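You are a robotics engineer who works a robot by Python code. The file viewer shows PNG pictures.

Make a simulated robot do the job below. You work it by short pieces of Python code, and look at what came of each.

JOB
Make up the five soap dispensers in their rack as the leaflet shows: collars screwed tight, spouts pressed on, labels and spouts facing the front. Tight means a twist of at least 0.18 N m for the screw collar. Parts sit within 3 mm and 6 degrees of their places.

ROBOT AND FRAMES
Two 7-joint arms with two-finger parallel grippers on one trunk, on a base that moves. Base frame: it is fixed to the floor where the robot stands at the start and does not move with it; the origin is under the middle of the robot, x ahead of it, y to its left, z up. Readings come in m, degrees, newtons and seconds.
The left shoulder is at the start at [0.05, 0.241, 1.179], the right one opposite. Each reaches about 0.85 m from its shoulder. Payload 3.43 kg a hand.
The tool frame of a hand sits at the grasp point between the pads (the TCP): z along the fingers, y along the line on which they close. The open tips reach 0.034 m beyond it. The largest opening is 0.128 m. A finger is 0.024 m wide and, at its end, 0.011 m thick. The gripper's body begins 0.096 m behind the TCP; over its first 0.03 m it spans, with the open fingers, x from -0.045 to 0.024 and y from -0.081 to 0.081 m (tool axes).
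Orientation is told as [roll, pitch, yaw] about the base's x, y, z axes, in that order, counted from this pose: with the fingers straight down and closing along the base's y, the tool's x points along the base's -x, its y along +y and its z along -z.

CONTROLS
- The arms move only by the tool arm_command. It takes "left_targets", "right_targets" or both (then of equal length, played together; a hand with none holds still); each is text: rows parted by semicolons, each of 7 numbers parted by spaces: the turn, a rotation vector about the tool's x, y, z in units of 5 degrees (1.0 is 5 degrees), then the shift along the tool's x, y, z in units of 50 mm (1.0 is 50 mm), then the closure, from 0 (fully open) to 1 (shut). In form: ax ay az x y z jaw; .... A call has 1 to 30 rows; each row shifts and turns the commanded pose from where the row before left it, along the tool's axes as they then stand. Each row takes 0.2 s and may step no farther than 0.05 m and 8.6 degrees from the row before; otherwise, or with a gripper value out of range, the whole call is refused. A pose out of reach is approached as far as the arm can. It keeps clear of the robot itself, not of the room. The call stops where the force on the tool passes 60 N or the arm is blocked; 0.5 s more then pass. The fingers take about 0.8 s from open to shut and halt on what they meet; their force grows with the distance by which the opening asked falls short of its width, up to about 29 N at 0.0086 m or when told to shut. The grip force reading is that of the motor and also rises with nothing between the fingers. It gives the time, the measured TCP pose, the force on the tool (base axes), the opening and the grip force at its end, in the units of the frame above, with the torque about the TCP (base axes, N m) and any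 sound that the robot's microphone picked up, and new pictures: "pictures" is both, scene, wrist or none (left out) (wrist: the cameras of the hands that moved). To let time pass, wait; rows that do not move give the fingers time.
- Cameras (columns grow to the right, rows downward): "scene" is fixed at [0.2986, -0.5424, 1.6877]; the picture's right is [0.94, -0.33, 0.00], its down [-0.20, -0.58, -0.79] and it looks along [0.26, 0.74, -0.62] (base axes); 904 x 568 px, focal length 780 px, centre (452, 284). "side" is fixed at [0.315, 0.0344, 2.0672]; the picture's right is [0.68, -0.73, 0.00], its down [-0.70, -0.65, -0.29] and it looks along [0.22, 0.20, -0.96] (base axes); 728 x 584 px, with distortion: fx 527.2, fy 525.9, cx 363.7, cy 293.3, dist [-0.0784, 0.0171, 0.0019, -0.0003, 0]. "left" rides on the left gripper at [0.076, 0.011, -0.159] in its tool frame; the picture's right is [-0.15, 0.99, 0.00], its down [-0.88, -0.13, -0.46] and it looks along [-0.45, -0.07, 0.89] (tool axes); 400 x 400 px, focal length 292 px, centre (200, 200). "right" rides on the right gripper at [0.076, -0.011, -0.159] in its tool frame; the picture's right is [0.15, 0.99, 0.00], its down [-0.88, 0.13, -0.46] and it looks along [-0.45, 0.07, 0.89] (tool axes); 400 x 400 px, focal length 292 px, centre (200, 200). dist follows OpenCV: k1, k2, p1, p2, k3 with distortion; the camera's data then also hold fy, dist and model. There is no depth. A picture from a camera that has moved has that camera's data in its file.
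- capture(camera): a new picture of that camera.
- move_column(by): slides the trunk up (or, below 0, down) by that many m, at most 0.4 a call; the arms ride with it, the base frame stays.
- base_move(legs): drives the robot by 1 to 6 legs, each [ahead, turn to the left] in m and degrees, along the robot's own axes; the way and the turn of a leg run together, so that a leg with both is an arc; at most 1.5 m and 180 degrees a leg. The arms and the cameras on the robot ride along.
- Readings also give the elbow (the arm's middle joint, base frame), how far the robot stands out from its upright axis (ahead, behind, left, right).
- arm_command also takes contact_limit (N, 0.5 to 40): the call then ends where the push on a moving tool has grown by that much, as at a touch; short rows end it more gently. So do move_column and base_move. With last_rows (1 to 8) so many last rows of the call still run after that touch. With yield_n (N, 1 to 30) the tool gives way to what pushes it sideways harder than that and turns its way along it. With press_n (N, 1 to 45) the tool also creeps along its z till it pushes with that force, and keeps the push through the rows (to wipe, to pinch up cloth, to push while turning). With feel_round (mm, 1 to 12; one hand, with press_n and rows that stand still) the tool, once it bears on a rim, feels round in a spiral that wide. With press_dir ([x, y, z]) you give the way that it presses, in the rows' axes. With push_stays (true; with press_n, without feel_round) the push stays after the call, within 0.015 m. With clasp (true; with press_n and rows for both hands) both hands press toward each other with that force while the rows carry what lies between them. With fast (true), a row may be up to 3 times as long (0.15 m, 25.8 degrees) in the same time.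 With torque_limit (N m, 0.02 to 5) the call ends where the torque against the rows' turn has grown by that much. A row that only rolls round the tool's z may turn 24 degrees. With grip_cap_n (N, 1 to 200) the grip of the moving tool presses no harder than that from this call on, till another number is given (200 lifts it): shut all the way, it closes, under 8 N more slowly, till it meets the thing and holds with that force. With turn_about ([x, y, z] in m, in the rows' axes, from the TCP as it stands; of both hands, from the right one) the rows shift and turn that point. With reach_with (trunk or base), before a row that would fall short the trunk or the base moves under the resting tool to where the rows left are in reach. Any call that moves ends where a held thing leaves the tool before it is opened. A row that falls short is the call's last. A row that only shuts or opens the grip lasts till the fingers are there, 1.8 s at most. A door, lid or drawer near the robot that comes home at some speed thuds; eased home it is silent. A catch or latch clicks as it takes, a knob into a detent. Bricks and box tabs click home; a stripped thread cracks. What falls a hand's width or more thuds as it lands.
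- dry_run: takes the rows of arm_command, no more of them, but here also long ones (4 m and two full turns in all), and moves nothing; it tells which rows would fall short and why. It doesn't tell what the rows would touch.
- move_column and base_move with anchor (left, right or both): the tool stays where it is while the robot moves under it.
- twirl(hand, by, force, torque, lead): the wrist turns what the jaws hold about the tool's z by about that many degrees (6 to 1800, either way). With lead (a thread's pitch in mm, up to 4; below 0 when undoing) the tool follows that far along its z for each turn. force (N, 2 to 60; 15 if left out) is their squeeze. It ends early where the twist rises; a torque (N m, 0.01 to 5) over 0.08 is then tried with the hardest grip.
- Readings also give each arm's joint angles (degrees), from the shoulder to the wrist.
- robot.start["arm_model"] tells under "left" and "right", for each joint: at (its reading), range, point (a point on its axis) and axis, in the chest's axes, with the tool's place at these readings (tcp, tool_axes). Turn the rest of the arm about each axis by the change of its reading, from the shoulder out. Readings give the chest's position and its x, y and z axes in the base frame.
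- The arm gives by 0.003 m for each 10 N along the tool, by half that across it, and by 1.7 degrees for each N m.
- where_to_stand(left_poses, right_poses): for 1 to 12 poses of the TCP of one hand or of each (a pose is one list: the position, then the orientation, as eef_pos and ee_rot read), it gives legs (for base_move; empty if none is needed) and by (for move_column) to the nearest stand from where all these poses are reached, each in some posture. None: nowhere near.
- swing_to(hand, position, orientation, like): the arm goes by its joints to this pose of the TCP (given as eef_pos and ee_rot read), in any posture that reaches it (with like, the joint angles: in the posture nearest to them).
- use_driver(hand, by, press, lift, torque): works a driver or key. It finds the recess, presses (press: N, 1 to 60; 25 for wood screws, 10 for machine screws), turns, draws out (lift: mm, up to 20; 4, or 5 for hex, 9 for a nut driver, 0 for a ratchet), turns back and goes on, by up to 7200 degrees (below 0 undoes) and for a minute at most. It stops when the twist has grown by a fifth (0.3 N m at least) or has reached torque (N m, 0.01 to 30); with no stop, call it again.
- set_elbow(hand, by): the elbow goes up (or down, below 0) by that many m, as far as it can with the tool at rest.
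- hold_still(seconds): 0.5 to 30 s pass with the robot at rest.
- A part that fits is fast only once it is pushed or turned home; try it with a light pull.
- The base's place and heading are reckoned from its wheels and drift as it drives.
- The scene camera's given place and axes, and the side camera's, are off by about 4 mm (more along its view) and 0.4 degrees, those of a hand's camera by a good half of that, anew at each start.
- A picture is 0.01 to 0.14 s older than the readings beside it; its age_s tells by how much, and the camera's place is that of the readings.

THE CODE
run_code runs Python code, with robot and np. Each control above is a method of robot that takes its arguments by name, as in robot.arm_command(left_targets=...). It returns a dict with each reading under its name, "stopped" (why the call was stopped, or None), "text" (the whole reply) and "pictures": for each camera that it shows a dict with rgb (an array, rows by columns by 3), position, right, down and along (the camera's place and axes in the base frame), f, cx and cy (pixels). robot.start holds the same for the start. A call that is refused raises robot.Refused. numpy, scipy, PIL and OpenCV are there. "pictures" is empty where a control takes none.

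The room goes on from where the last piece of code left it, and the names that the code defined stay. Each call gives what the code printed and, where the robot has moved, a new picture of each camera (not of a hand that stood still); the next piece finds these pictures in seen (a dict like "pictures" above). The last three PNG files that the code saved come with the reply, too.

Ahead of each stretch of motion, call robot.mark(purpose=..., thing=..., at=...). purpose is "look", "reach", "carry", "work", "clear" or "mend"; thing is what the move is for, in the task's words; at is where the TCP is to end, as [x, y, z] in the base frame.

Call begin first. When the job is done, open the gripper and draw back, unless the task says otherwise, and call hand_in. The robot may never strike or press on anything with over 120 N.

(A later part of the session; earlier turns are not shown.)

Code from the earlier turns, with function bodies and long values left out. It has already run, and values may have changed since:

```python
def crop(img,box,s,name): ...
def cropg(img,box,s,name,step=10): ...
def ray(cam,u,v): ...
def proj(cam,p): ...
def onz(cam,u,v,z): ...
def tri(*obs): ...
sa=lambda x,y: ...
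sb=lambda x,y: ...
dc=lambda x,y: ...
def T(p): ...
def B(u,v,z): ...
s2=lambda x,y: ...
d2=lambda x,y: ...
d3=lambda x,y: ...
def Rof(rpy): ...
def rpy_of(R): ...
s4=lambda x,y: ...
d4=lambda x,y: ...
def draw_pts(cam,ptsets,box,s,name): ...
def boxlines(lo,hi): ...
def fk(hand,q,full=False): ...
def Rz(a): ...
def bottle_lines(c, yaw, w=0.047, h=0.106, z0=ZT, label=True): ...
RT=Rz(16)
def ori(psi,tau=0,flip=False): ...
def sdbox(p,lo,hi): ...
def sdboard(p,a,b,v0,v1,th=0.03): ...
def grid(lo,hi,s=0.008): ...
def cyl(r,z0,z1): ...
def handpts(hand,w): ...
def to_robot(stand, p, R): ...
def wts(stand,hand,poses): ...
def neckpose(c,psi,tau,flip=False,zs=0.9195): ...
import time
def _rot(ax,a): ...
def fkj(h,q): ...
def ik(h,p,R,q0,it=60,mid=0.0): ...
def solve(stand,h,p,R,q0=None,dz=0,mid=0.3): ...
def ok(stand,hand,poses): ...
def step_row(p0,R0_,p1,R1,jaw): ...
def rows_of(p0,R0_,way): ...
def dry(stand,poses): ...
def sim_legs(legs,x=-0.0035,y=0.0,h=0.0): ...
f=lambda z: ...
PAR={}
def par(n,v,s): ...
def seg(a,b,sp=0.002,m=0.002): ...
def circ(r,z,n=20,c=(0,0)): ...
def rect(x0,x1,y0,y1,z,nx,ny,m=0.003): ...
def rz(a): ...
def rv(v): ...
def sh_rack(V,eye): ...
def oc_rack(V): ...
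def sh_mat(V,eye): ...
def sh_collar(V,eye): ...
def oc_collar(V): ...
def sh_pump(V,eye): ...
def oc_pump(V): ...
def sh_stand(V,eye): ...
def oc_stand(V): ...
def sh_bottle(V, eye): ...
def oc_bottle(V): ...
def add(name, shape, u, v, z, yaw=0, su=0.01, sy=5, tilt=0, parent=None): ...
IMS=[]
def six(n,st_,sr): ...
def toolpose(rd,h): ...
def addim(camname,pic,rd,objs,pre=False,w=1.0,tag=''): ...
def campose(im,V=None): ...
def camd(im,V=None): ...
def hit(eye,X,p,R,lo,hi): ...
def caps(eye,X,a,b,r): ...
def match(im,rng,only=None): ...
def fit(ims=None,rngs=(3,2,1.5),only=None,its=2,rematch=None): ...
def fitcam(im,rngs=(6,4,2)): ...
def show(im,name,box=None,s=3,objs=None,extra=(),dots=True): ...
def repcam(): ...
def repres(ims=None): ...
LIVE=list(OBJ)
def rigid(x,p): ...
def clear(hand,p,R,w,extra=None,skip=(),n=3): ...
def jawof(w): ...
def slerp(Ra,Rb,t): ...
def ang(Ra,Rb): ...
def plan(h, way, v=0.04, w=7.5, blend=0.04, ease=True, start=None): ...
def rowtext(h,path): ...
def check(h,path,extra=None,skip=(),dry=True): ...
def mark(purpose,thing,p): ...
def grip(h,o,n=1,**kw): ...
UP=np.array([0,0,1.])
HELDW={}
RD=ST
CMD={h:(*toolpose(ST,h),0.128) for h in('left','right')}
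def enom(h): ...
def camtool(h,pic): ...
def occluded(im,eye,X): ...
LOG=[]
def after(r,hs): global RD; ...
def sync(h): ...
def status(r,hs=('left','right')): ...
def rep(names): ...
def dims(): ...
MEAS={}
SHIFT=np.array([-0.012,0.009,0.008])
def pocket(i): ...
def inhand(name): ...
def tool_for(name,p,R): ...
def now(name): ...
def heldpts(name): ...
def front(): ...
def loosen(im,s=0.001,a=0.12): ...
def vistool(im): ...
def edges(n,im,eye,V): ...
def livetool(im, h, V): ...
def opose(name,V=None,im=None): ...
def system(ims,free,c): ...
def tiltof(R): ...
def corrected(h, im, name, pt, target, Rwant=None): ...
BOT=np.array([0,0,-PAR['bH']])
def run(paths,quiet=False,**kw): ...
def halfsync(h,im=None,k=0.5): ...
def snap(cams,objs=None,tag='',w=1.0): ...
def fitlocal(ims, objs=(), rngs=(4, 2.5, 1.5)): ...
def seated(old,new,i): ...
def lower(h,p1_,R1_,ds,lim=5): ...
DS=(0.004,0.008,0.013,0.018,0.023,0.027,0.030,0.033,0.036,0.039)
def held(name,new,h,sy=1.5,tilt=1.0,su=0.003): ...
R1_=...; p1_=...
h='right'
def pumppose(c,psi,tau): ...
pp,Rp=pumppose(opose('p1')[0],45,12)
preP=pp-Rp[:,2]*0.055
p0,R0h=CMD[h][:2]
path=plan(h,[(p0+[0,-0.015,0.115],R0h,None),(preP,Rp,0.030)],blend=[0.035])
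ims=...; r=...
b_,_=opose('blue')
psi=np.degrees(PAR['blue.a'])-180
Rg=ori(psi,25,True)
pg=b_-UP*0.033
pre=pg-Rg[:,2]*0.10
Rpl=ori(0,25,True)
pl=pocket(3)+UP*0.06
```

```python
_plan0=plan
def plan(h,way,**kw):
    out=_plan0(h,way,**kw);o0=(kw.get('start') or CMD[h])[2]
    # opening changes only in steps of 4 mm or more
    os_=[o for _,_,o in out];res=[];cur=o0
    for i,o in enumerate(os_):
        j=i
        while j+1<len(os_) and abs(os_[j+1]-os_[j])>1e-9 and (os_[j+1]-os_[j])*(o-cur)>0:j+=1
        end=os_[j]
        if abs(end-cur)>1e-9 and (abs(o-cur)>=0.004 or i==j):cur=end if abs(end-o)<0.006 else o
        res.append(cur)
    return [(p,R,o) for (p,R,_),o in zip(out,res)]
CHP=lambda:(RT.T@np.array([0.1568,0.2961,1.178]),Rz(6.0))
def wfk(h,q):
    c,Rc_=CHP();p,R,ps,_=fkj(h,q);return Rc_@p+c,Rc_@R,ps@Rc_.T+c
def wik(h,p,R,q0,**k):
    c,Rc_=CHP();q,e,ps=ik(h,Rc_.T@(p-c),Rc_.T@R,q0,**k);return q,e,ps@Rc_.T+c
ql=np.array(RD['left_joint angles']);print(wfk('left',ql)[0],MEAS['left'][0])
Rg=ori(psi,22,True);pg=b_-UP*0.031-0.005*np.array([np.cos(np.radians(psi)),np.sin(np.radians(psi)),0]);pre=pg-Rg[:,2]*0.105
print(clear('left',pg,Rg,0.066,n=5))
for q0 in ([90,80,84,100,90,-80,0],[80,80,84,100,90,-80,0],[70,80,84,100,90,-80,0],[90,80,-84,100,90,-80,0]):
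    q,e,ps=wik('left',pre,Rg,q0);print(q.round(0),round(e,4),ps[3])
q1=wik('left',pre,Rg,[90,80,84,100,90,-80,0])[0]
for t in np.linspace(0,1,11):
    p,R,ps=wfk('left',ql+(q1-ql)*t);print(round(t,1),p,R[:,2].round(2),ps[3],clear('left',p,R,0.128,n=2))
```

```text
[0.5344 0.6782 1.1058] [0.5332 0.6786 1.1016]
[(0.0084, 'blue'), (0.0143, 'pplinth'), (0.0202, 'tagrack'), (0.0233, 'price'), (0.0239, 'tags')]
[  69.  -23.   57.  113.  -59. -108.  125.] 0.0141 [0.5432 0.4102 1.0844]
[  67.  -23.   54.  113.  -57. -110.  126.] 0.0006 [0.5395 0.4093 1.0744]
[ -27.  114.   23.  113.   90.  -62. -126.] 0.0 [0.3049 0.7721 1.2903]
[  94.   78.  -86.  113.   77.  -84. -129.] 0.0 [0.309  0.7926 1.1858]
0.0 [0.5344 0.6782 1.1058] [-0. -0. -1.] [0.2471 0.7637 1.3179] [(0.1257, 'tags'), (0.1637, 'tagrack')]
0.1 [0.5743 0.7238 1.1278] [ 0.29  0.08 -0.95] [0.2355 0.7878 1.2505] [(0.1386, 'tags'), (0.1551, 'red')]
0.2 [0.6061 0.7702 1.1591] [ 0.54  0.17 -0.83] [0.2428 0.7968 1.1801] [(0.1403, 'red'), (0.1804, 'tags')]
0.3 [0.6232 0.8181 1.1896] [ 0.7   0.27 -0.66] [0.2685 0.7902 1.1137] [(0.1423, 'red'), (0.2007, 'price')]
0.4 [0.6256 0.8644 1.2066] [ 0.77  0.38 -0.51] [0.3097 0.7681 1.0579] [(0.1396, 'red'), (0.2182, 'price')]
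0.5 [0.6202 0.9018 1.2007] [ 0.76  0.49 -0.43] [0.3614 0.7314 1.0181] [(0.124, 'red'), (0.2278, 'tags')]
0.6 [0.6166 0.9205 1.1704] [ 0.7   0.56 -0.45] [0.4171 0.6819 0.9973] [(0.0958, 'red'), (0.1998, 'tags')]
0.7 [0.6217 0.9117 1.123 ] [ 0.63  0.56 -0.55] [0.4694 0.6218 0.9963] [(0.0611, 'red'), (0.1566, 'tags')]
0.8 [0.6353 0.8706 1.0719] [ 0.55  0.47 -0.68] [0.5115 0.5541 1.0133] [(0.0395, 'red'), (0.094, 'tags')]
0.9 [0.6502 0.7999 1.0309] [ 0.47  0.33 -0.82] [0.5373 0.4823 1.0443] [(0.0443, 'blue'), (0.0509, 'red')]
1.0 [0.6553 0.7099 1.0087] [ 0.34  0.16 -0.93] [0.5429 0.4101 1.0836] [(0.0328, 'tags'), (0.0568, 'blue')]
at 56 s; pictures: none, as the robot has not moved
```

```python
pre=pg-Rg[:,2]*0.125
q1=wik('left',pre,Rg,[90,80,-84,100,90,-80,-120])[0];print(q1.round(0))
for t in np.linspace(0,1,11):
    p,R,ps=wfk('left',ql+(q1-ql)*t);print(round(t,1),p,R[:,2].round(2),ps[3],clear('left',p,R,0.128,n=2))
gc=opose('green')[0]
q=q1
for nm,(p,R) in {'pl4':(pocket(3)+UP*0.06,ori(0,22,True)),'pl4 up':(pocket(3)+UP*0.2,ori(0,22,True)),'green':neckpose(gc[:2],10,42,True,0.926),'pl3':neckpose(pocket(2)[:2],26.5,42,True,0.933),'pl3 up':neckpose(pocket(2)[:2],26.5,42,True,1.07)}.items():
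    q,e,ps=wik('left',p,R,q,mid=0.1);print(nm,q.round(0),round(e,4),ps[3],ps[5])
print(MEAS['right'][0]-0.236*MEAS['right'][1][:,2])
```

```text
[  95.   78.  -83.  114.   78.  -87. -129.]
0.0 [0.5344 0.6782 1.1058] [-0. -0. -1.] [0.2471 0.7637 1.3179] [(0.1257, 'tags'), (0.1637, 'tagrack')]
0.1 [0.5297 0.7048 1.0961] [ 0.05 -0.   -1.  ] [0.227  0.7714 1.2981] [(0.1213, 'tags'), (0.1535, 'tagrack')]
0.2 [0.5279 0.724  1.0824] [ 0.09 -0.01 -1.  ] [0.2137 0.7783 1.2754] [(0.1093, 'tags'), (0.1381, 'tagrack')]
0.3 [0.5304 0.7357 1.0664] [ 0.12 -0.02 -0.99] [0.2075 0.7842 1.2518] [(0.0938, 'tags'), (0.1194, 'tagrack')]
0.4 [0.538  0.7406 1.0499] [ 0.16 -0.03 -0.99] [0.2083 0.789  1.229 ] [(0.0762, 'tags'), (0.0995, 'tagrack')]
0.5 [0.5505 0.7395 1.035 ] [ 0.18 -0.03 -0.98] [0.2157 0.7928 1.2087] [(0.0599, 'tags'), (0.0807, 'tagrack')]
0.6 [0.5674 0.7339 1.0232] [ 0.21 -0.02 -0.98] [0.2286 0.7955 1.1925] [(0.0507, 'tags'), (0.0659, 'tagrack')]
0.7 [0.5874 0.725  1.0158] [ 0.24 -0.   -0.97] [0.2457 0.7969 1.1816] [(0.0538, 'tags'), (0.0566, 'tagrack')]
0.8 [0.6092 0.7148 1.0136] [ 0.27  0.03 -0.96] [0.2656 0.797  1.1769] [(0.0345, 'tags'), (0.0544, 'tagrack')]
0.9 [0.6316 0.7048 1.0169] [ 0.31  0.08 -0.95] [0.2865 0.7957 1.1788] [(0.0192, 'tags'), (0.0643, 'tagrack')]
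1.0 [0.6535 0.6967 1.0258] [ 0.35  0.14 -0.93] [0.3066 0.793  1.1873] [(0.0386, 'tags'), (0.0792, 'blue')]
pl4 [ 86. -10. -94.  79.  65. -84. -95.] 0.0 [0.5641 0.4462 1.1555] [0.6198 0.1515 1.1337]
pl4 up [103. -10. -87.  77.  81. -90. -99.] 0.0 [0.5563 0.4444 1.2493] [0.6198 0.1515 1.2737]
green [  88.   24.  -95.   82.   49.  -67. -108.] 0.0 [0.5349 0.6244 1.1649] [0.734  0.4012 1.1346]
pl3 [  94.   -9.  -99.   94.   58. -103.  -58.] 0.0 [0.5652 0.4514 1.1938] [0.5517 0.1556 1.1417]
pl3 up [ 116.   -8.  -94.   91.   79. -101.  -64.] 0.0 [0.5355 0.454  1.3117] [0.5517 0.1556 1.2787]
[ 0.6769 -0.0757  1.2632]
at 56 s; pictures: none, as the robot has not moved
```

```python
h='left';pre=pg-Rg[:,2]*0.14
q1=wik('left',pre,Rg,q1)[0]
mark('reach','blue bottle',pg)
r=robot.swing_to(hand='left',position=[float(x) for x in RT@pre],orientation=[float(x) for x in rpy_of(RT@Rg)],like=[float(x) for x in q1])
CMD[h]=(pre,Rg,0.128);after(r,[h]);status(r,[h])
ims=snap([h],LIVE+['fingers'],tag='pre blue');fitlocal(ims,['blue']);rep(['blue'])
ex=[np.vstack([seg(*[np.array(a)+SHIFT for a in ab],0.004)[0] for ab in (((0.762,0.477,0.895),(0.762,0.801,0.895)),((0.661,0.479,0.90),(0.661,0.731,0.90)),((0.765,0.486,0.895),(0.765,0.792,0.895)))])]
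show(ims[0],'a.png',(0,0,400,290),3,extra=ex)
```

```text
left at [0.6478 0.696  1.0384] off cmd mm [-0.6  1.4 -1.2] deg [ 0.04  0.29 -0.17] F [-0.2 -0.3  0.7] M [0. 0. 0.] w 0.1281 g 0.1 q [  75   76  -57  114   77  -95 -130]
t 59.5 chest z 1.1764 | 
left {'blue': (51, 0.22)} [ 0.  -0.1  0.6]
blue      [0.7029 0.717  0.9408] yaw 202.5 sd mm [1.18, 1.18, 0.0]
at 59 s; pictures: scene, right, left, side, a.png
```

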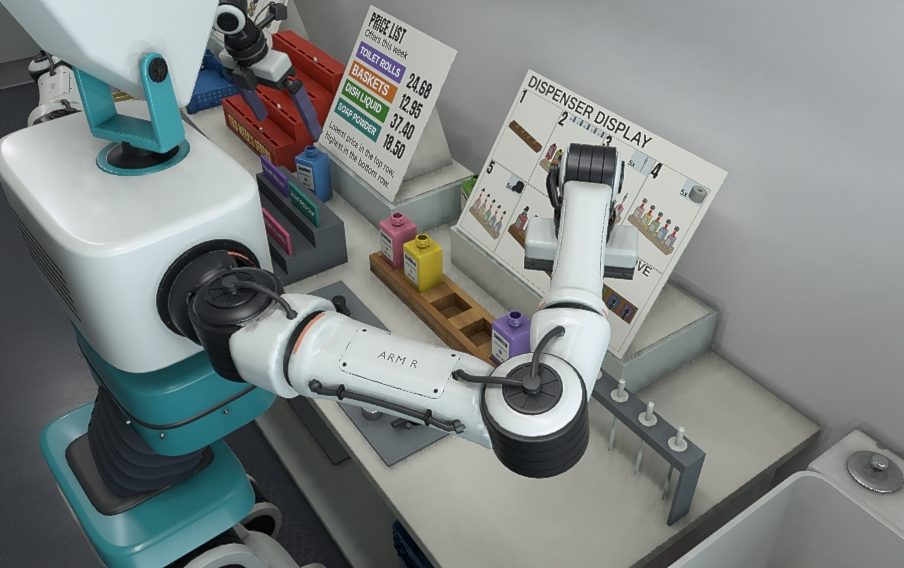

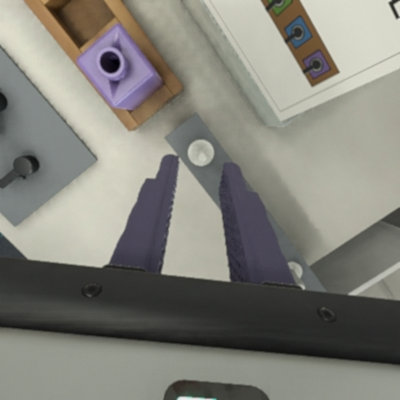

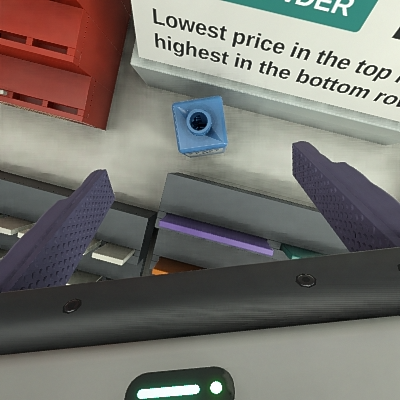

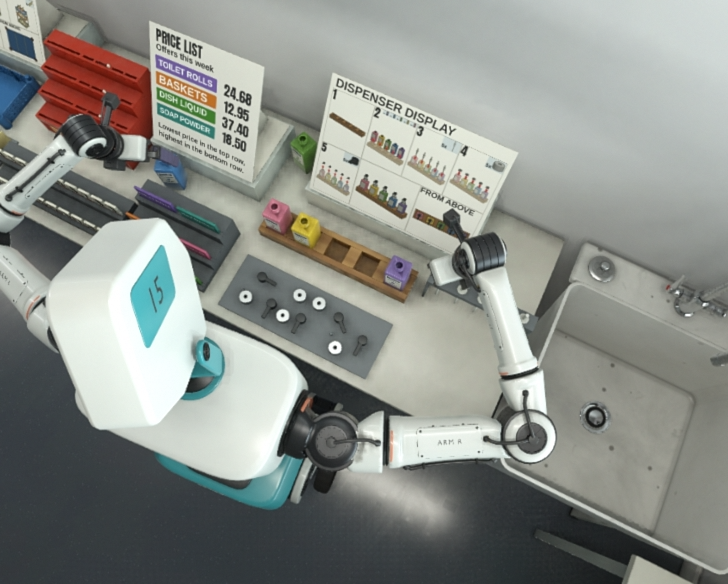

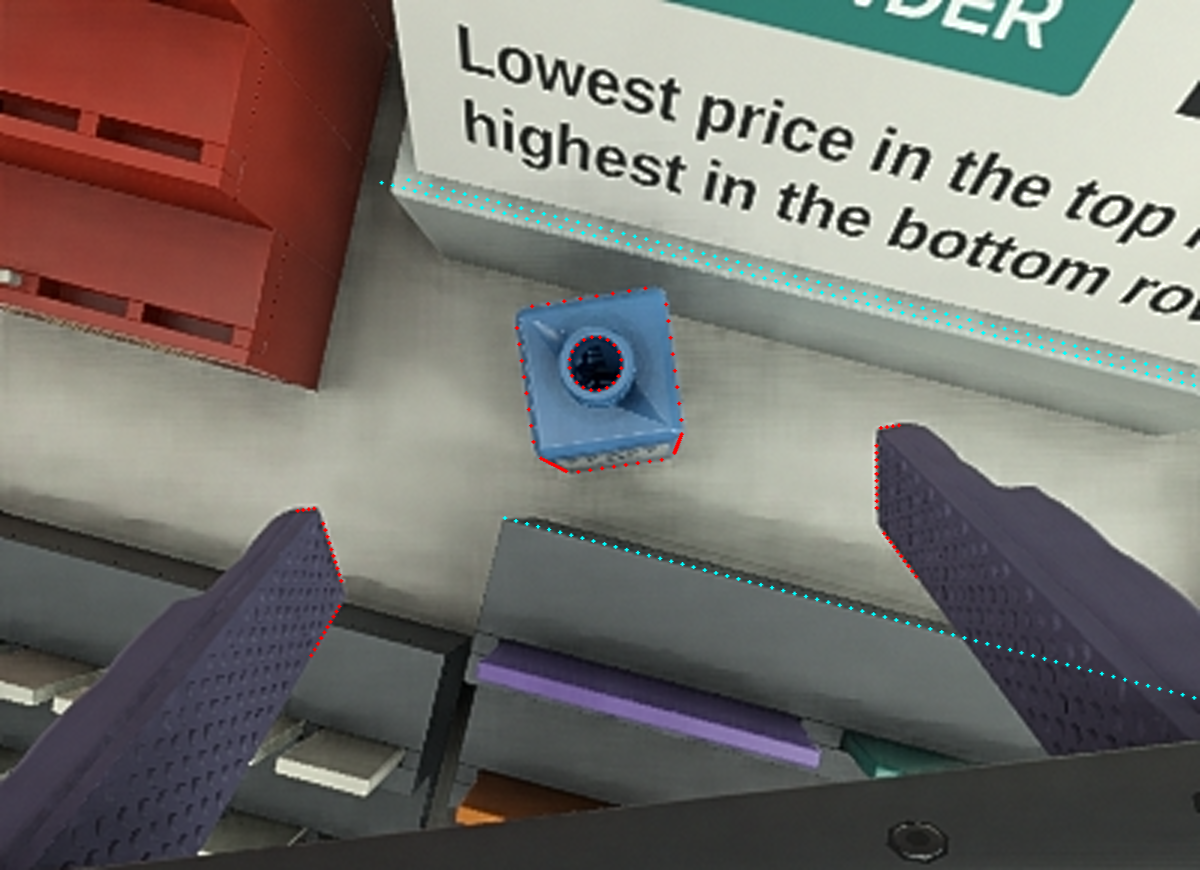

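```python
halfsync(h,ims[0]);b_,_=opose('blue');psi=np.degrees(PAR['blue.a'])-180
Rg=ori(psi,22,True);pg=b_-UP*0.031-0.004*np.array([np.cos(np.radians(psi)),np.sin(np.radians(psi)),0])
path=[(p,R,0.065) for p,R,o in plan(h,[(pg-Rg[:,2]*0.06+[0.006,0.002,0],Rg,None),(pg,Rg,None)],v=0.024)]
print([clear(h,p,R,0.128,n=1) for p,R,o in path[:5]])
if check(h,path):
    path.append((pg,Rg,0.036));r=run({h:path})
    held('blue','blueH',h,tilt=0.2);HELDW[h]=0.049
    ims=snap([h],tag='grip blue');fitlocal(ims,['blueH'],rngs=(5,3,1.5));rep(['blue','blueH'])
if 0.046<r[h+'_grip_width']<0.052:
    p0,R0h=CMD[h][:2]
    tp,tR=tool_for('blueH',pocket(3)+UP*(PAR['bH']+0.010),front())
    way=[(p0+[-0.005,0,0.165],R0h,None),(np.array([0.69,0.42,1.075]),slerp(R0h,tR,0.7),None),(np.array([tp[0]-0.003,tp[1]+0.01,1.07]),tR,None),(tp+UP*0.04,tR,None),(tp,tR,None)]
    path=plan(h,way,blend=[0.04,0.08,0.04,0.02])
    if check(h,path,heldpts('blueH')):
        mark('carry','blue bottle',tp-UP*0.038);r=run({h:path})
        ims=snap([h,'scene','side'],tag='blue over');fitlocal(ims,['blueH']);rep(['blueH'])
        p1_,R1_=corrected(h,ims[0],'blueH',BOT,pocket(3)+UP*0.004,front());show(ims[0],'a.png',(0,0,400,290),3)
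```

```text
[[(0.0425, 'tags')], [(0.0315, 'tags')], [(0.0306, 'tags')], [(0.0312, 'tags')], [(0.0246, 'price')]]
left 8 rows; nearest: [(0.0076, 'blue', 4), (0.0121, 'pplinth', 7), (0.0205, 'price', 6), (0.0223, 'tagrack', 7)]
every row is in reach
left at [0.7001 0.7135 0.9092] off cmd mm [ 0.9 -2.  -0.6] deg [ 0.02 -0.22  0.3 ] F [ 0.6  0.7 -0.7] M [ 0.02 -0.01  0.  ] w 0.0495 g 29.0 q [  62   70  -64  103   64  -76 -131]
t 62.1 chest z 1.1764 | left joints allow a turn about the tool's z of: [40.0, -310.0]
left {'blueH': (42, 0.33)} [0. 0. 0.]
blue      [0.7029 0.717  0.9408] yaw 202.5 sd mm [1.18, 1.18, 0.0] 
blueH     [0.7045 0.715  0.9427] yaw 202.7 sd mm [0.12, 0.14, 0.64] tilt -0.00 -0.00
left 22 rows; nearest: [(0.0118, 'rack', 21), (0.0149, 'pplinth', 0), (0.0181, 'price', 0), (0.0201, 'table', 0)]
every row is in reach
left at [0.7063 0.153  0.9542] off cmd mm [2.6 1.3 2. ] deg [-0.25 -0.14  0.11] F [ 0.1 -0.1 -0.7] M [0.03 0.   0.  ] w 0.0495 g 28.7 q [ 89  -9 -90  80  67 -88 -95]
t 67.0 chest z 1.1762 | left joints allow a turn about the tool's z of: [80.0, -210.0]
left {'rack': (71, 0.28), 'B2': (19, 0.75), 'B5': (52, 0.36), 'blueH': (42, 0.44)} [ 0.6  2.  -0.4]
scene {'blueH': (24, 0.33)} 
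side {} 
blueH     [0.7044 0.7151 0.9422] yaw 202.2 sd mm [0.12, 0.14, 0.52] tilt 0.02 0.08
blueH error mm [0.7  0.94 8.1 ] lean [-0.08  0.15] yaw err -0.25
at 67 s; pictures: scene, left, side, a.png
```

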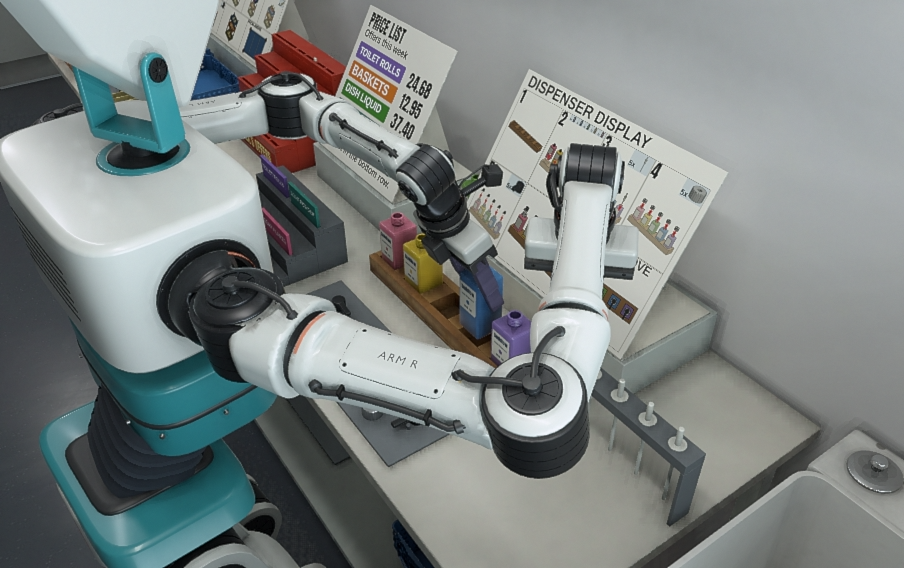

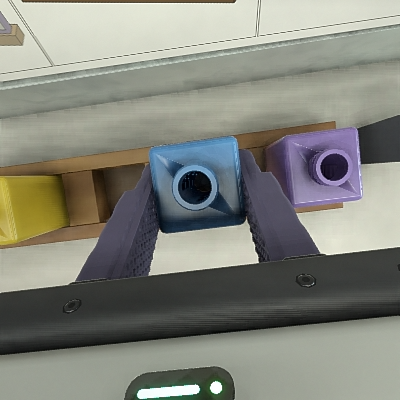

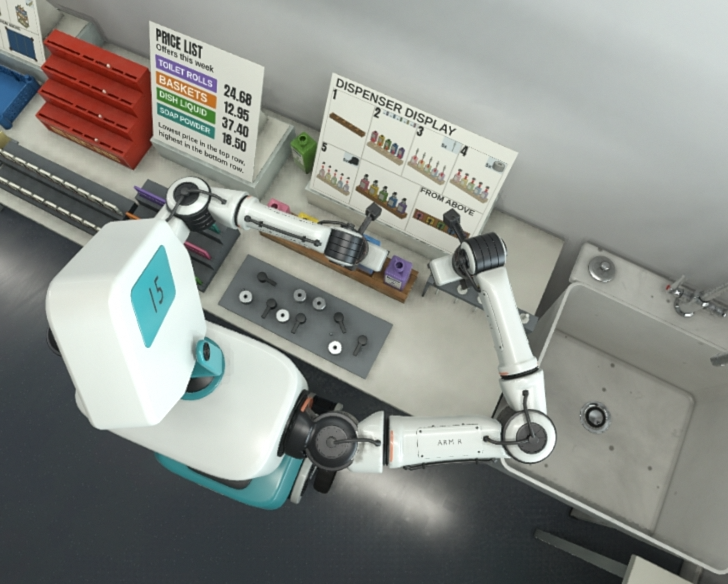

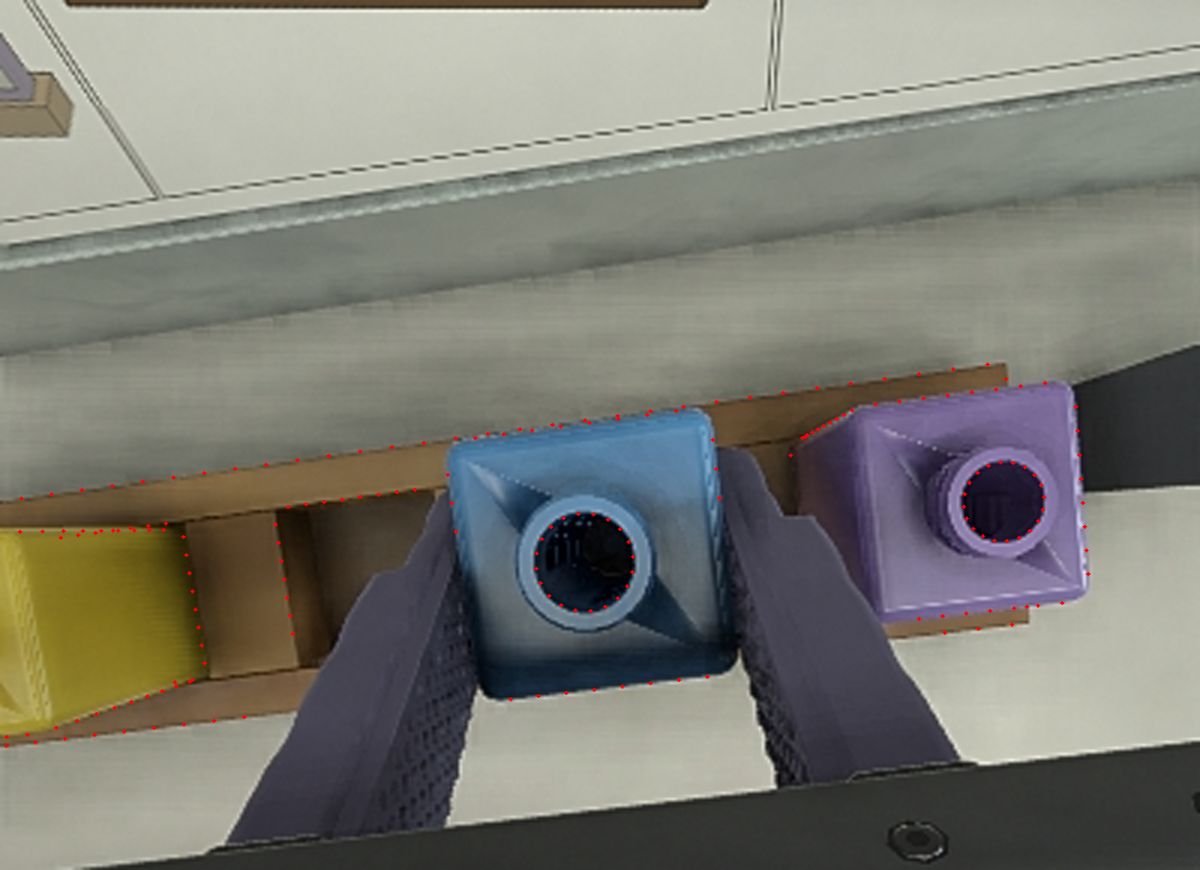

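```python
t=time.time();fit(rngs=(2,1.5),its=2);print(time.time()-t);rep(['rack','B1','B2','B5','green','blueH']);repcam();dims();repres(IMS[-3:])
p1_,R1_=corrected(h,ims[0],'blueH',BOT,pocket(3)+UP*0.004,front())
r=lower(h,p1_,R1_,DS);print(now('blueH')[0])
```

```text
20.777413845062256
rack      [0.7083 0.2335 0.8546] yaw 0.1 sd mm [0.35, 0.35, 0.81] 
B1        [0.7088 0.397  0.9466] yaw 179.9 sd mm [0.42, 0.45, 0.0] 
B2        [0.7077 0.3163 0.9466] yaw 179.8 sd mm [0.39, 0.41, 0.0] 
B5        [0.7092 0.0699 0.9466] yaw 179.4 sd mm [0.35, 0.35, 0.0] 
green     [0.9068 0.4315 0.9404] yaw 163.1 sd mm [0.52, 0.5, 0.0] 
blueH     [0.7043 0.7151 0.9418] yaw 202.4 sd mm [0.22, 0.19, 0.78] tilt 0.02 0.04
scene [ 1.18 -1.04  0.75] [ 0.057 -0.159  0.244] sd [2.12 1.16 1.63]
side [-4.42  1.53 -3.68] [0.027 0.295 0.203] sd [1.7  1.76 1.33]
left [0.28 0.93 0.4 ] [ 0.097  0.008 -0.055] sd [0.42 0.41 0.67]
right [ 0.57 -1.58  1.54] [-0.052 -0.105  0.25 ] sd [0.23 0.29 0.72]
drift -0.009022337210371253 0.00926575214574098 0.41054926507742356
{'pitch': 0.0821, 'pk': 0.0516, 'rW': 0.0798, 'rL': 0.4099, 'mW': 0.1513, 'mL': 0.4117, 'cR': 0.0154, 'cr': 0.0043, 'dR': 0.0116, 'sR': 0.0037, 'sH': 0.0268, 'tW': 0.0359, 'tL': 0.2603, 'bW': 0.0493, 'nH': 0.0167, 'bH': 0.1208, 'nr': 0.008, 'lW': 0.0407, 'lT': 0.0281, 'lB': 0.0794, 'zt': 0.812, 'zc': 0.8428, 'zp': 0.9408, 'zb': 0.9404, 'fx': 0.0116, 'fy': 0.0006, 'fz': 0.0338, 'floor': 0.0062}
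31 left blue over 191 med|r| 0.29 [ 0.      0.0016 -0.    ]
32 scene blue over 275 med|r| 0.13 
33 side blue over 371 med|r| 0.14 
blueH error mm [0.78 1.41 7.57] lean [-0.09  0.17] yaw err -0.08
left at [0.7041 0.1499 0.9147] off cmd mm [ 1.1 -0.1 -0.6] deg [-0.08 -0.34  0.02] F [0.7 1.1 1.3] M [0.1  0.02 0.01] w 0.0494 g 29.2 q [ 86 -10 -93  80  64 -85 -94]
t 69.7 chest z 1.1762 | left joints allow a turn about the tool's z of: [80.0, -190.0] | stopped in row 11 (left hand): the force on the tool changed by as much as was asked; the commanded pose now lies on the row's line, as far along as the tool got
[0.7085 0.1497 0.9473]
at 70 s; pictures: scene, left, side
```

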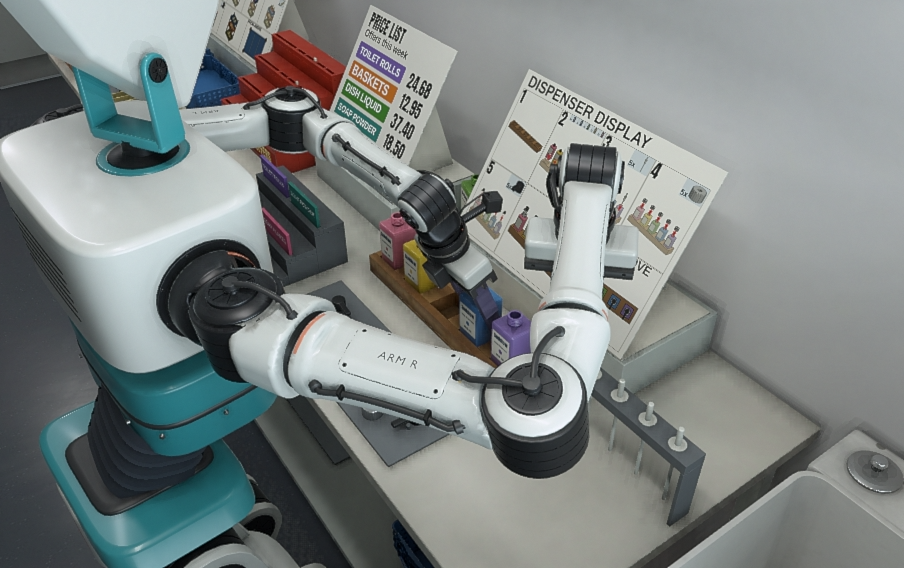

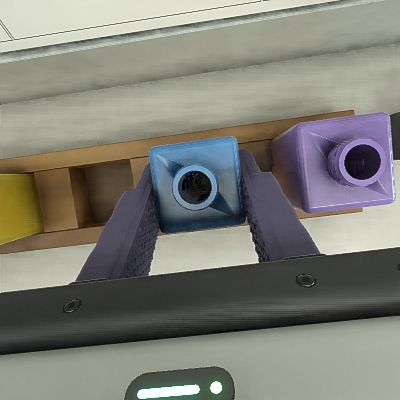

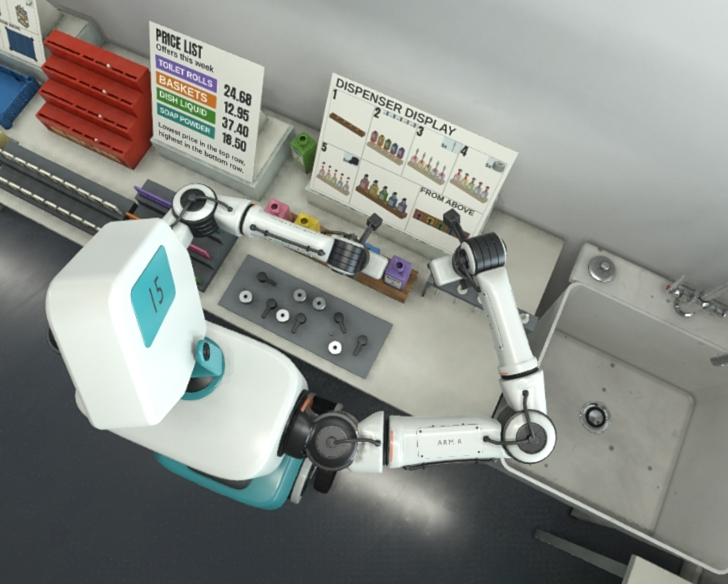

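```python
def neckpose(c,psi,tau,zs,fw=0.0005):
    R=ori(psi,tau,True)
    corner=np.array([c[0],c[1],zs])+fw*np.array([np.cos(np.radians(psi)),np.sin(np.radians(psi)),0])
    return corner-0.034*R[:,2]-0.012*ori(psi,tau)[:,0],R
gc=opose('green')[0];zs=gc[2]-PAR['nH']+0.002
for psi in (10,12,14):
    for tau in (40,44,48):print(psi,tau,clear(h,*neckpose(gc,psi,tau,zs),0.040,n=3))
pg,Rg=neckpose(gc,12,45,zs);pre=pg-Rg[:,2]*0.065
mark('clear','blue bottle',CMD[h][0]+[-0.025,0,0.095]);grip(h,0.064,quiet=True);HELDW[h]=0;seated('blueH','B4',3)
p0,R0h=CMD[h][:2]
path=plan(h,[(p0+[-0.025,0,0.10],R0h,None),(np.array([0.72,0.36,1.07]),slerp(R0h,Rg,0.9),0.042),(pg-Rg[:,2]*0.12,Rg,None),(pre,Rg,None)],blend=[0.025,0.06,0.03])
if check(h,path):
    mark('reach','green bottle',pg);r=run({h:path})
    ims=snap([h,'scene','side'],tag='pre green');fitlocal(ims,['green','B4']);rep(['green','B4'])
    ex=[np.vstack([seg(*[np.array(a)+SHIFT for a in ab],0.004)[0] for ab in (((0.762,0.477,0.895),(0.957,0.477,0.895)),((0.816,0.363,0.893),(1.01,0.363,0.893)),((0.765,0.486,0.895),(0.922,0.486,1.158)),((0.822,0.354,0.896),(0.967,0.354,1.161)))])]
    show(ims[0],'a.png',(0,0,400,290),3,extra=ex);show(ims[2],'b.png',(200,70,420,270),4,extra=ex)
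```

```text
10 40 [(0.0013, 'green'), (0.0121, 'price'), (0.0222, 'leaflet')]
10 44 [(0.0013, 'green'), (0.014, 'price'), (0.0216, 'leaflet')]
10 48 [(0.0013, 'green'), (0.017, 'price'), (0.0211, 'leaflet')]
12 40 [(0.0013, 'green'), (0.0144, 'price'), (0.0205, 'leaflet')]
12 44 [(0.0013, 'green'), (0.0169, 'price'), (0.0196, 'leaflet')]
12 48 [(0.0013, 'green'), (0.0189, 'leaflet'), (0.0202, 'price')]
14 40 [(0.0013, 'green'), (0.0169, 'price'), (0.0183, 'leaflet')]
14 44 [(0.0013, 'green'), (0.0178, 'leaflet'), (0.0199, 'price')]
14 48 [(0.0013, 'green'), (0.0168, 'leaflet'), (0.0234, 'price')]
left 14 rows; nearest: [(0.006, 'B4', 0), (0.0063, 'B5', 0), (0.0205, 'leaflet', 13), (0.0371, 'price', 13)]
every row is in reach
left at [0.8481 0.4213 1.0037] off cmd mm [ 0.9  2.5 -0.6] deg [ 0.13 -0.12 -0.11] F [-0.5  0.1 -0.1] M [0.02 0.02 0.01] w 0.0423 g 0.0 q [  91   27  -92   95   47  -77 -100]
t 73.8 chest z 1.1753 | left joints allow a turn about the tool's z of: [90.0, -330.0]
left {'green': (83, 0.23)} [0.1 0.2 0. ]
scene {'green': (35, 0.28), 'B4': (42, 0.1)} 
side {'green': (24, 0.25), 'B4': (77, 0.18)} 
green     [0.9064 0.4315 0.9404] yaw 161.7 sd mm [0.43, 0.54, 0.0] 
B4        [0.7076 0.1508 0.9466] yaw 180.4 sd mm [0.24, 0.26, 0.0]
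at 74 s; pictures: scene, left, side, a.png, b.png
```

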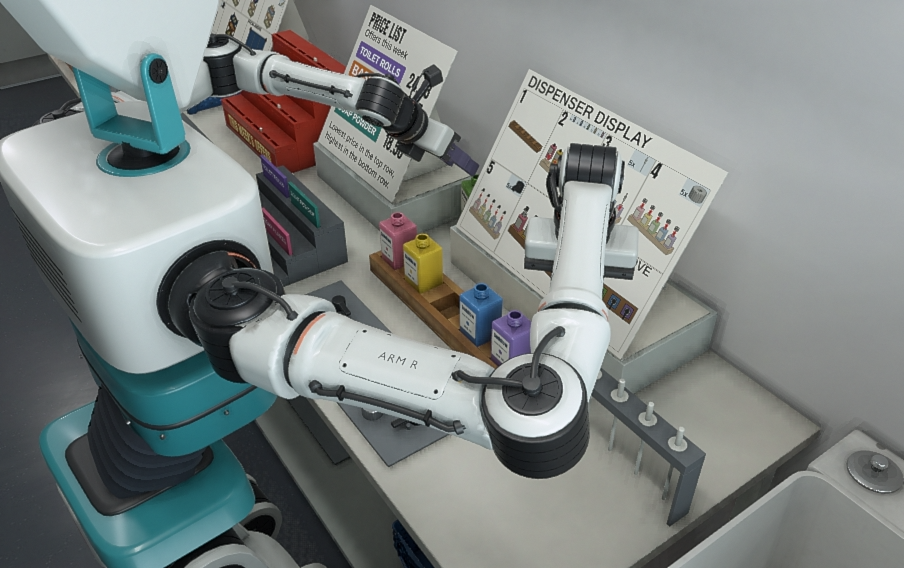

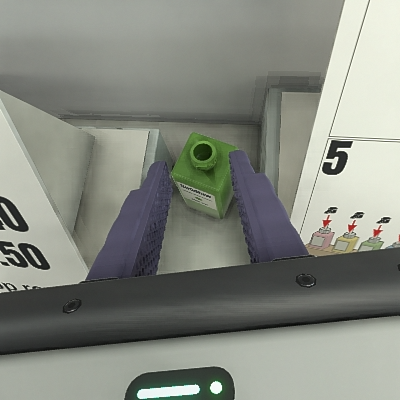

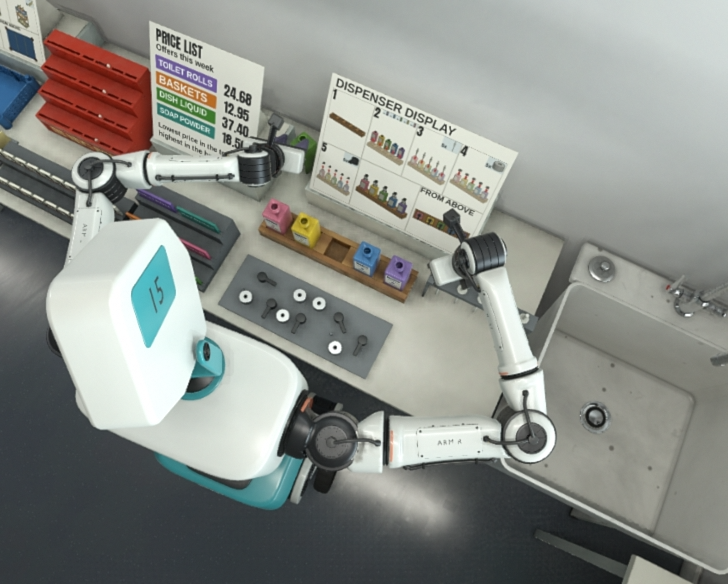

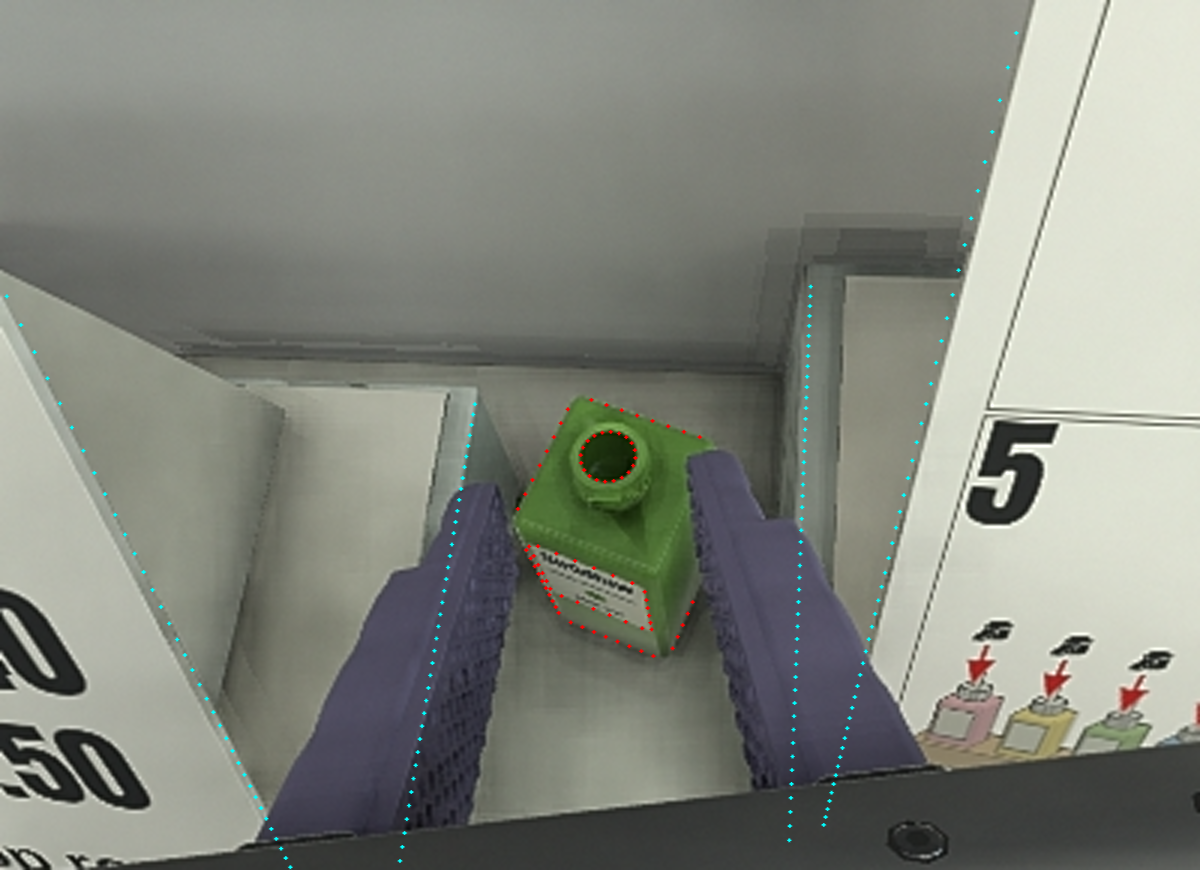

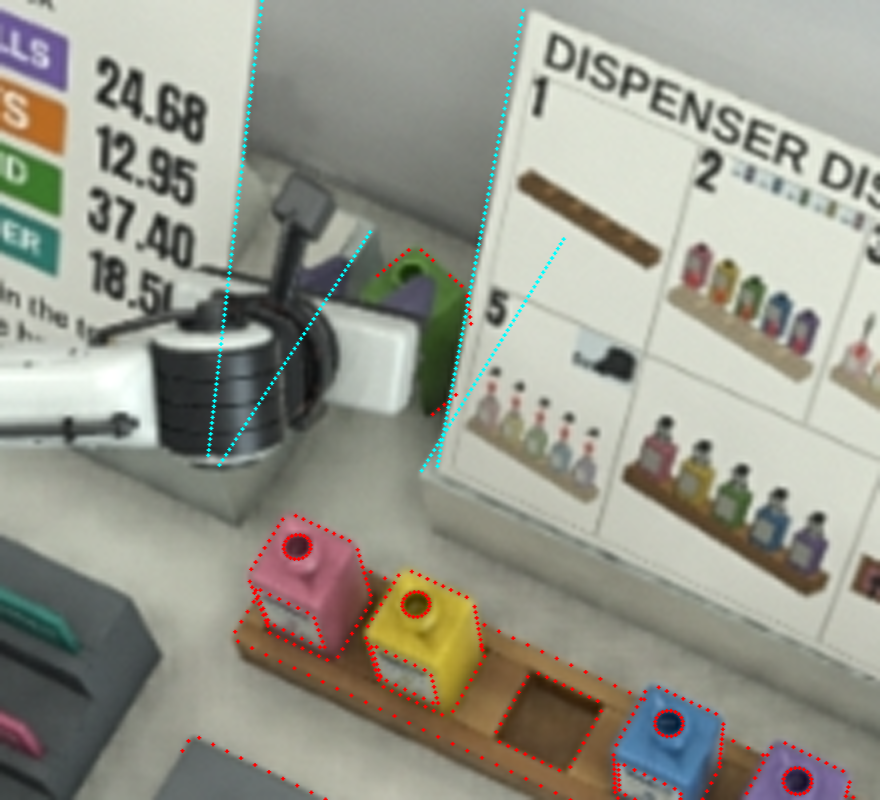

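```python
halfsync(h,ims[0],0.8);gc=opose('green')[0]
pg,Rg=neckpose(gc,12,45,zs+0.0005)
path=plan(h,[(pg,Rg,None)],v=0.012)
r=run({h:path},contact_limit=3)
ims=snap([h],tag='at green');fitlocal(ims,[]);p,R=livetool(ims[0],h,PAR);print('neck top in tool',R.T@(gc-p),'want',Rg.T@(gc-pg))
if not r['stopped'] and np.linalg.norm(R.T@(gc-p)-Rg.T@(gc-pg))<0.003:
    r=grip(h,0.008)
    held('green','greenH',h,tilt=2,sy=5);HELDW[h]=0.023
    ims=snap([h],tag='grip green');fitlocal(ims,['greenH'],rngs=(6,4,2,1.5));rep(['green','greenH'])
show(ims[0],'a.png',(80,80,320,290),5)
```

```text
left at [0.8908 0.4263 0.9562] off cmd mm [-0.8 -2.1 -2.6] deg [-0.24  0.08  0.31] F [ 0.1 -0.4 -0.2] M [ 0.02  0.   -0.01] w 0.0423 g 0.1 q [  87   23  -95   82   44  -68 -103]
t 76.9 chest z 1.1768 | left joints allow a turn about the tool's z of: [90.0, -330.0]
left {'green': (61, 0.27)} [-0.4 -0.4 -0.4]
neck top in tool [-0.0001 -0.0014  0.0229] want [-0.0023 -0.      0.0236]
left at [0.8918 0.4263 0.9584] off cmd mm [ 0.1 -2.  -0.4] deg [-0.35  0.04  0.32] F [ 0.1 -1.3 -0.2] M [ 0.01  0.01 -0.01] w 0.0222 g 28.8 q [  87   23  -95   82   44  -69 -103]
t 77.7 chest z 1.1768 | left joints allow a turn about the tool's z of: [90.0, -330.0]
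left {'greenH': (37, 0.2)} [0. 0. 0.]
green     [0.9064 0.4315 0.9404] yaw 161.7 sd mm [0.43, 0.54, 0.0] 
greenH    [0.9069 0.4294 0.9429] yaw 162.7 sd mm [0.67, 0.36, 1.78] tilt 0.38 -0.46
at 78 s; pictures: scene, left, side, a.png
```

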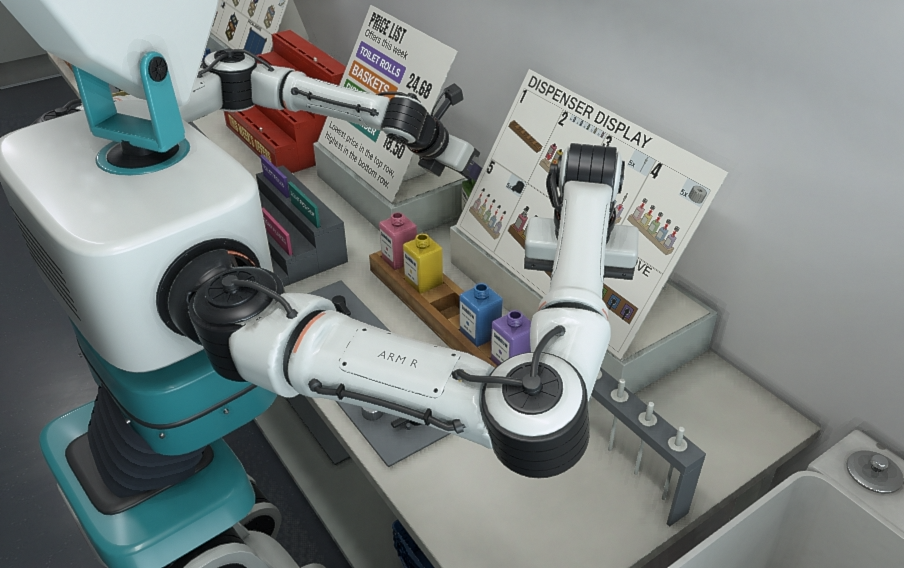

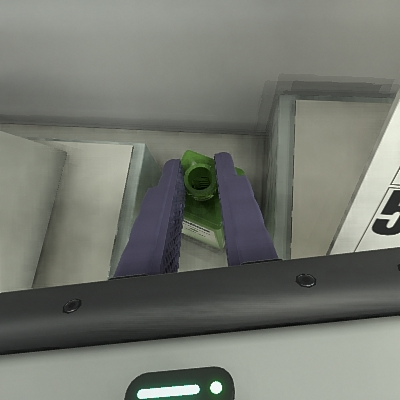

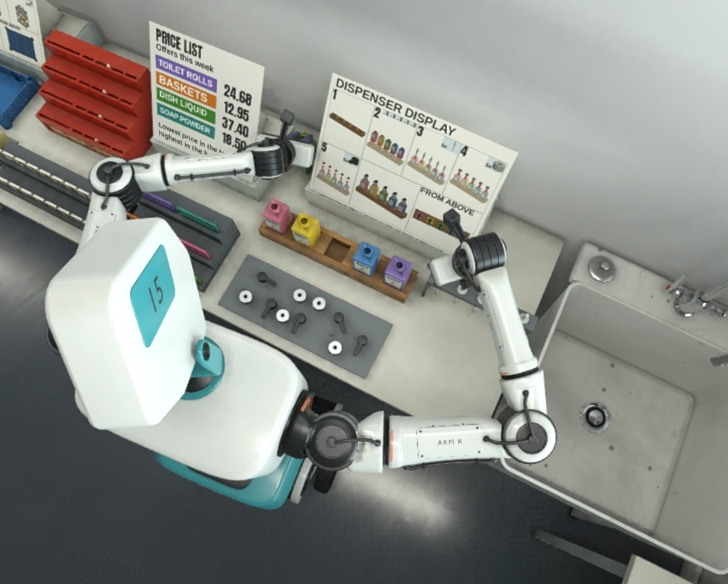

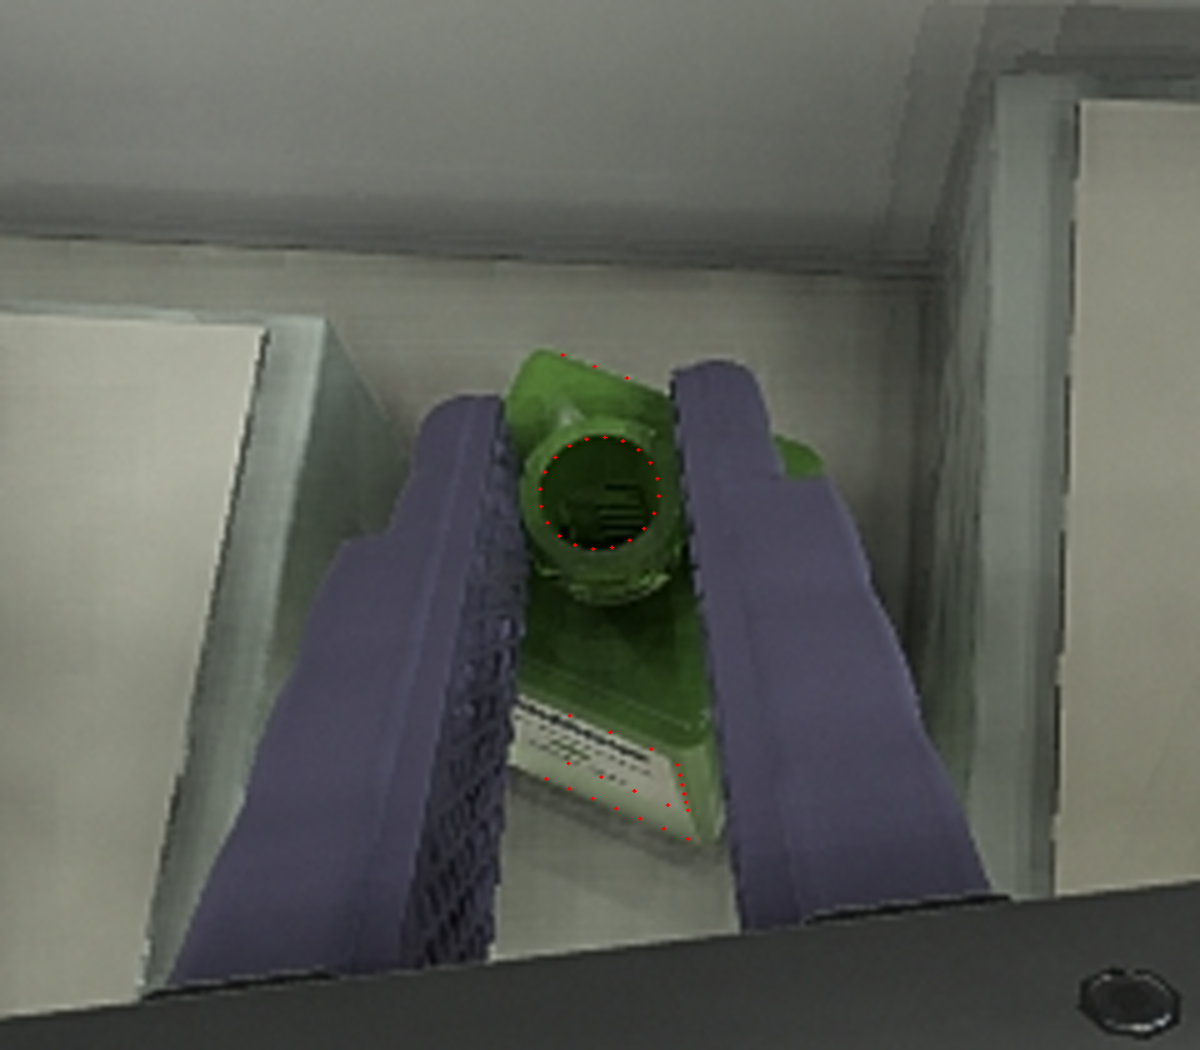

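```python
p0,R0h=CMD[h][:2]
tp,tR=tool_for('greenH',pocket(2)+UP*(PAR['bH']+0.012),front())
way=[(p0+[-0.012,-0.002,0.03],R0h,None),(np.array([0.80,0.417,1.09]),R0h,None),(np.array([0.73,0.35,1.125]),slerp(R0h,tR,0.3),None),(np.array([tp[0],tp[1]+0.003,1.115]),tR,None),(tp+UP*0.05,tR,None),(tp,tR,None)]
path=plan(h,way,v=0.032,blend=[0.02,0.05,0.05,0.03,0.02])
if check(h,path,heldpts('greenH')):
    mark('carry','green bottle',tp-UP*0.04);r=run({h:path})
    ims=snap([h,'scene','side'],tag='green over');fitlocal(ims,['greenH'],rngs=(5,3,2,1.5));rep(['greenH'])
    p1_,R1_=corrected(h,ims[0],'greenH',BOT,pocket(2)+UP*0.004,front());show(ims[0],'a.png',(0,0,400,290),3);show(ims[1],'b.png',(380,200,540,380),6);show(ims[2],'c.png',(280,190,400,300),8)
```

```text
left 17 rows; nearest: [(0.0135, 'rack', 16), (0.0149, 'table', 0), (0.0198, 'leaflet', 5), (0.023, 'pplinth', 0)]
every row is in reach
left at [0.6951 0.2261 1.0004] off cmd mm [ 0.1 -0.  -2.7] deg [-0.38 -0.2   0.15] F [-0.4  0.  -0.4] M [-0.04 -0.01  0.  ] w 0.0222 g 29.5 q [ 110  -13 -107   92   73  -95  -52]
t 81.5 chest z 1.1763 | left joints allow a turn about the tool's z of: [110.0, -230.0]
left {'rack': (30, 0.39), 'mat': (14, 0.32), 'B1': (47, 0.28), 'B2': (47, 0.2), 'B4': (24, 0.22), 'greenH': (36, 0.32)} [ 0.1  1.7 -1.1]
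scene {'greenH': (42, 0.14)} 
side {} 
greenH    [0.9071 0.4293 0.9422] yaw 161.7 sd mm [0.37, 0.23, 0.81] tilt 0.70 -0.27
greenH error mm [-1.11 -1.68  5.1 ] lean [0.02 0.21] yaw err -0.82
at 81 s; pictures: scene, left, side, a.png, b.png, c.png
```

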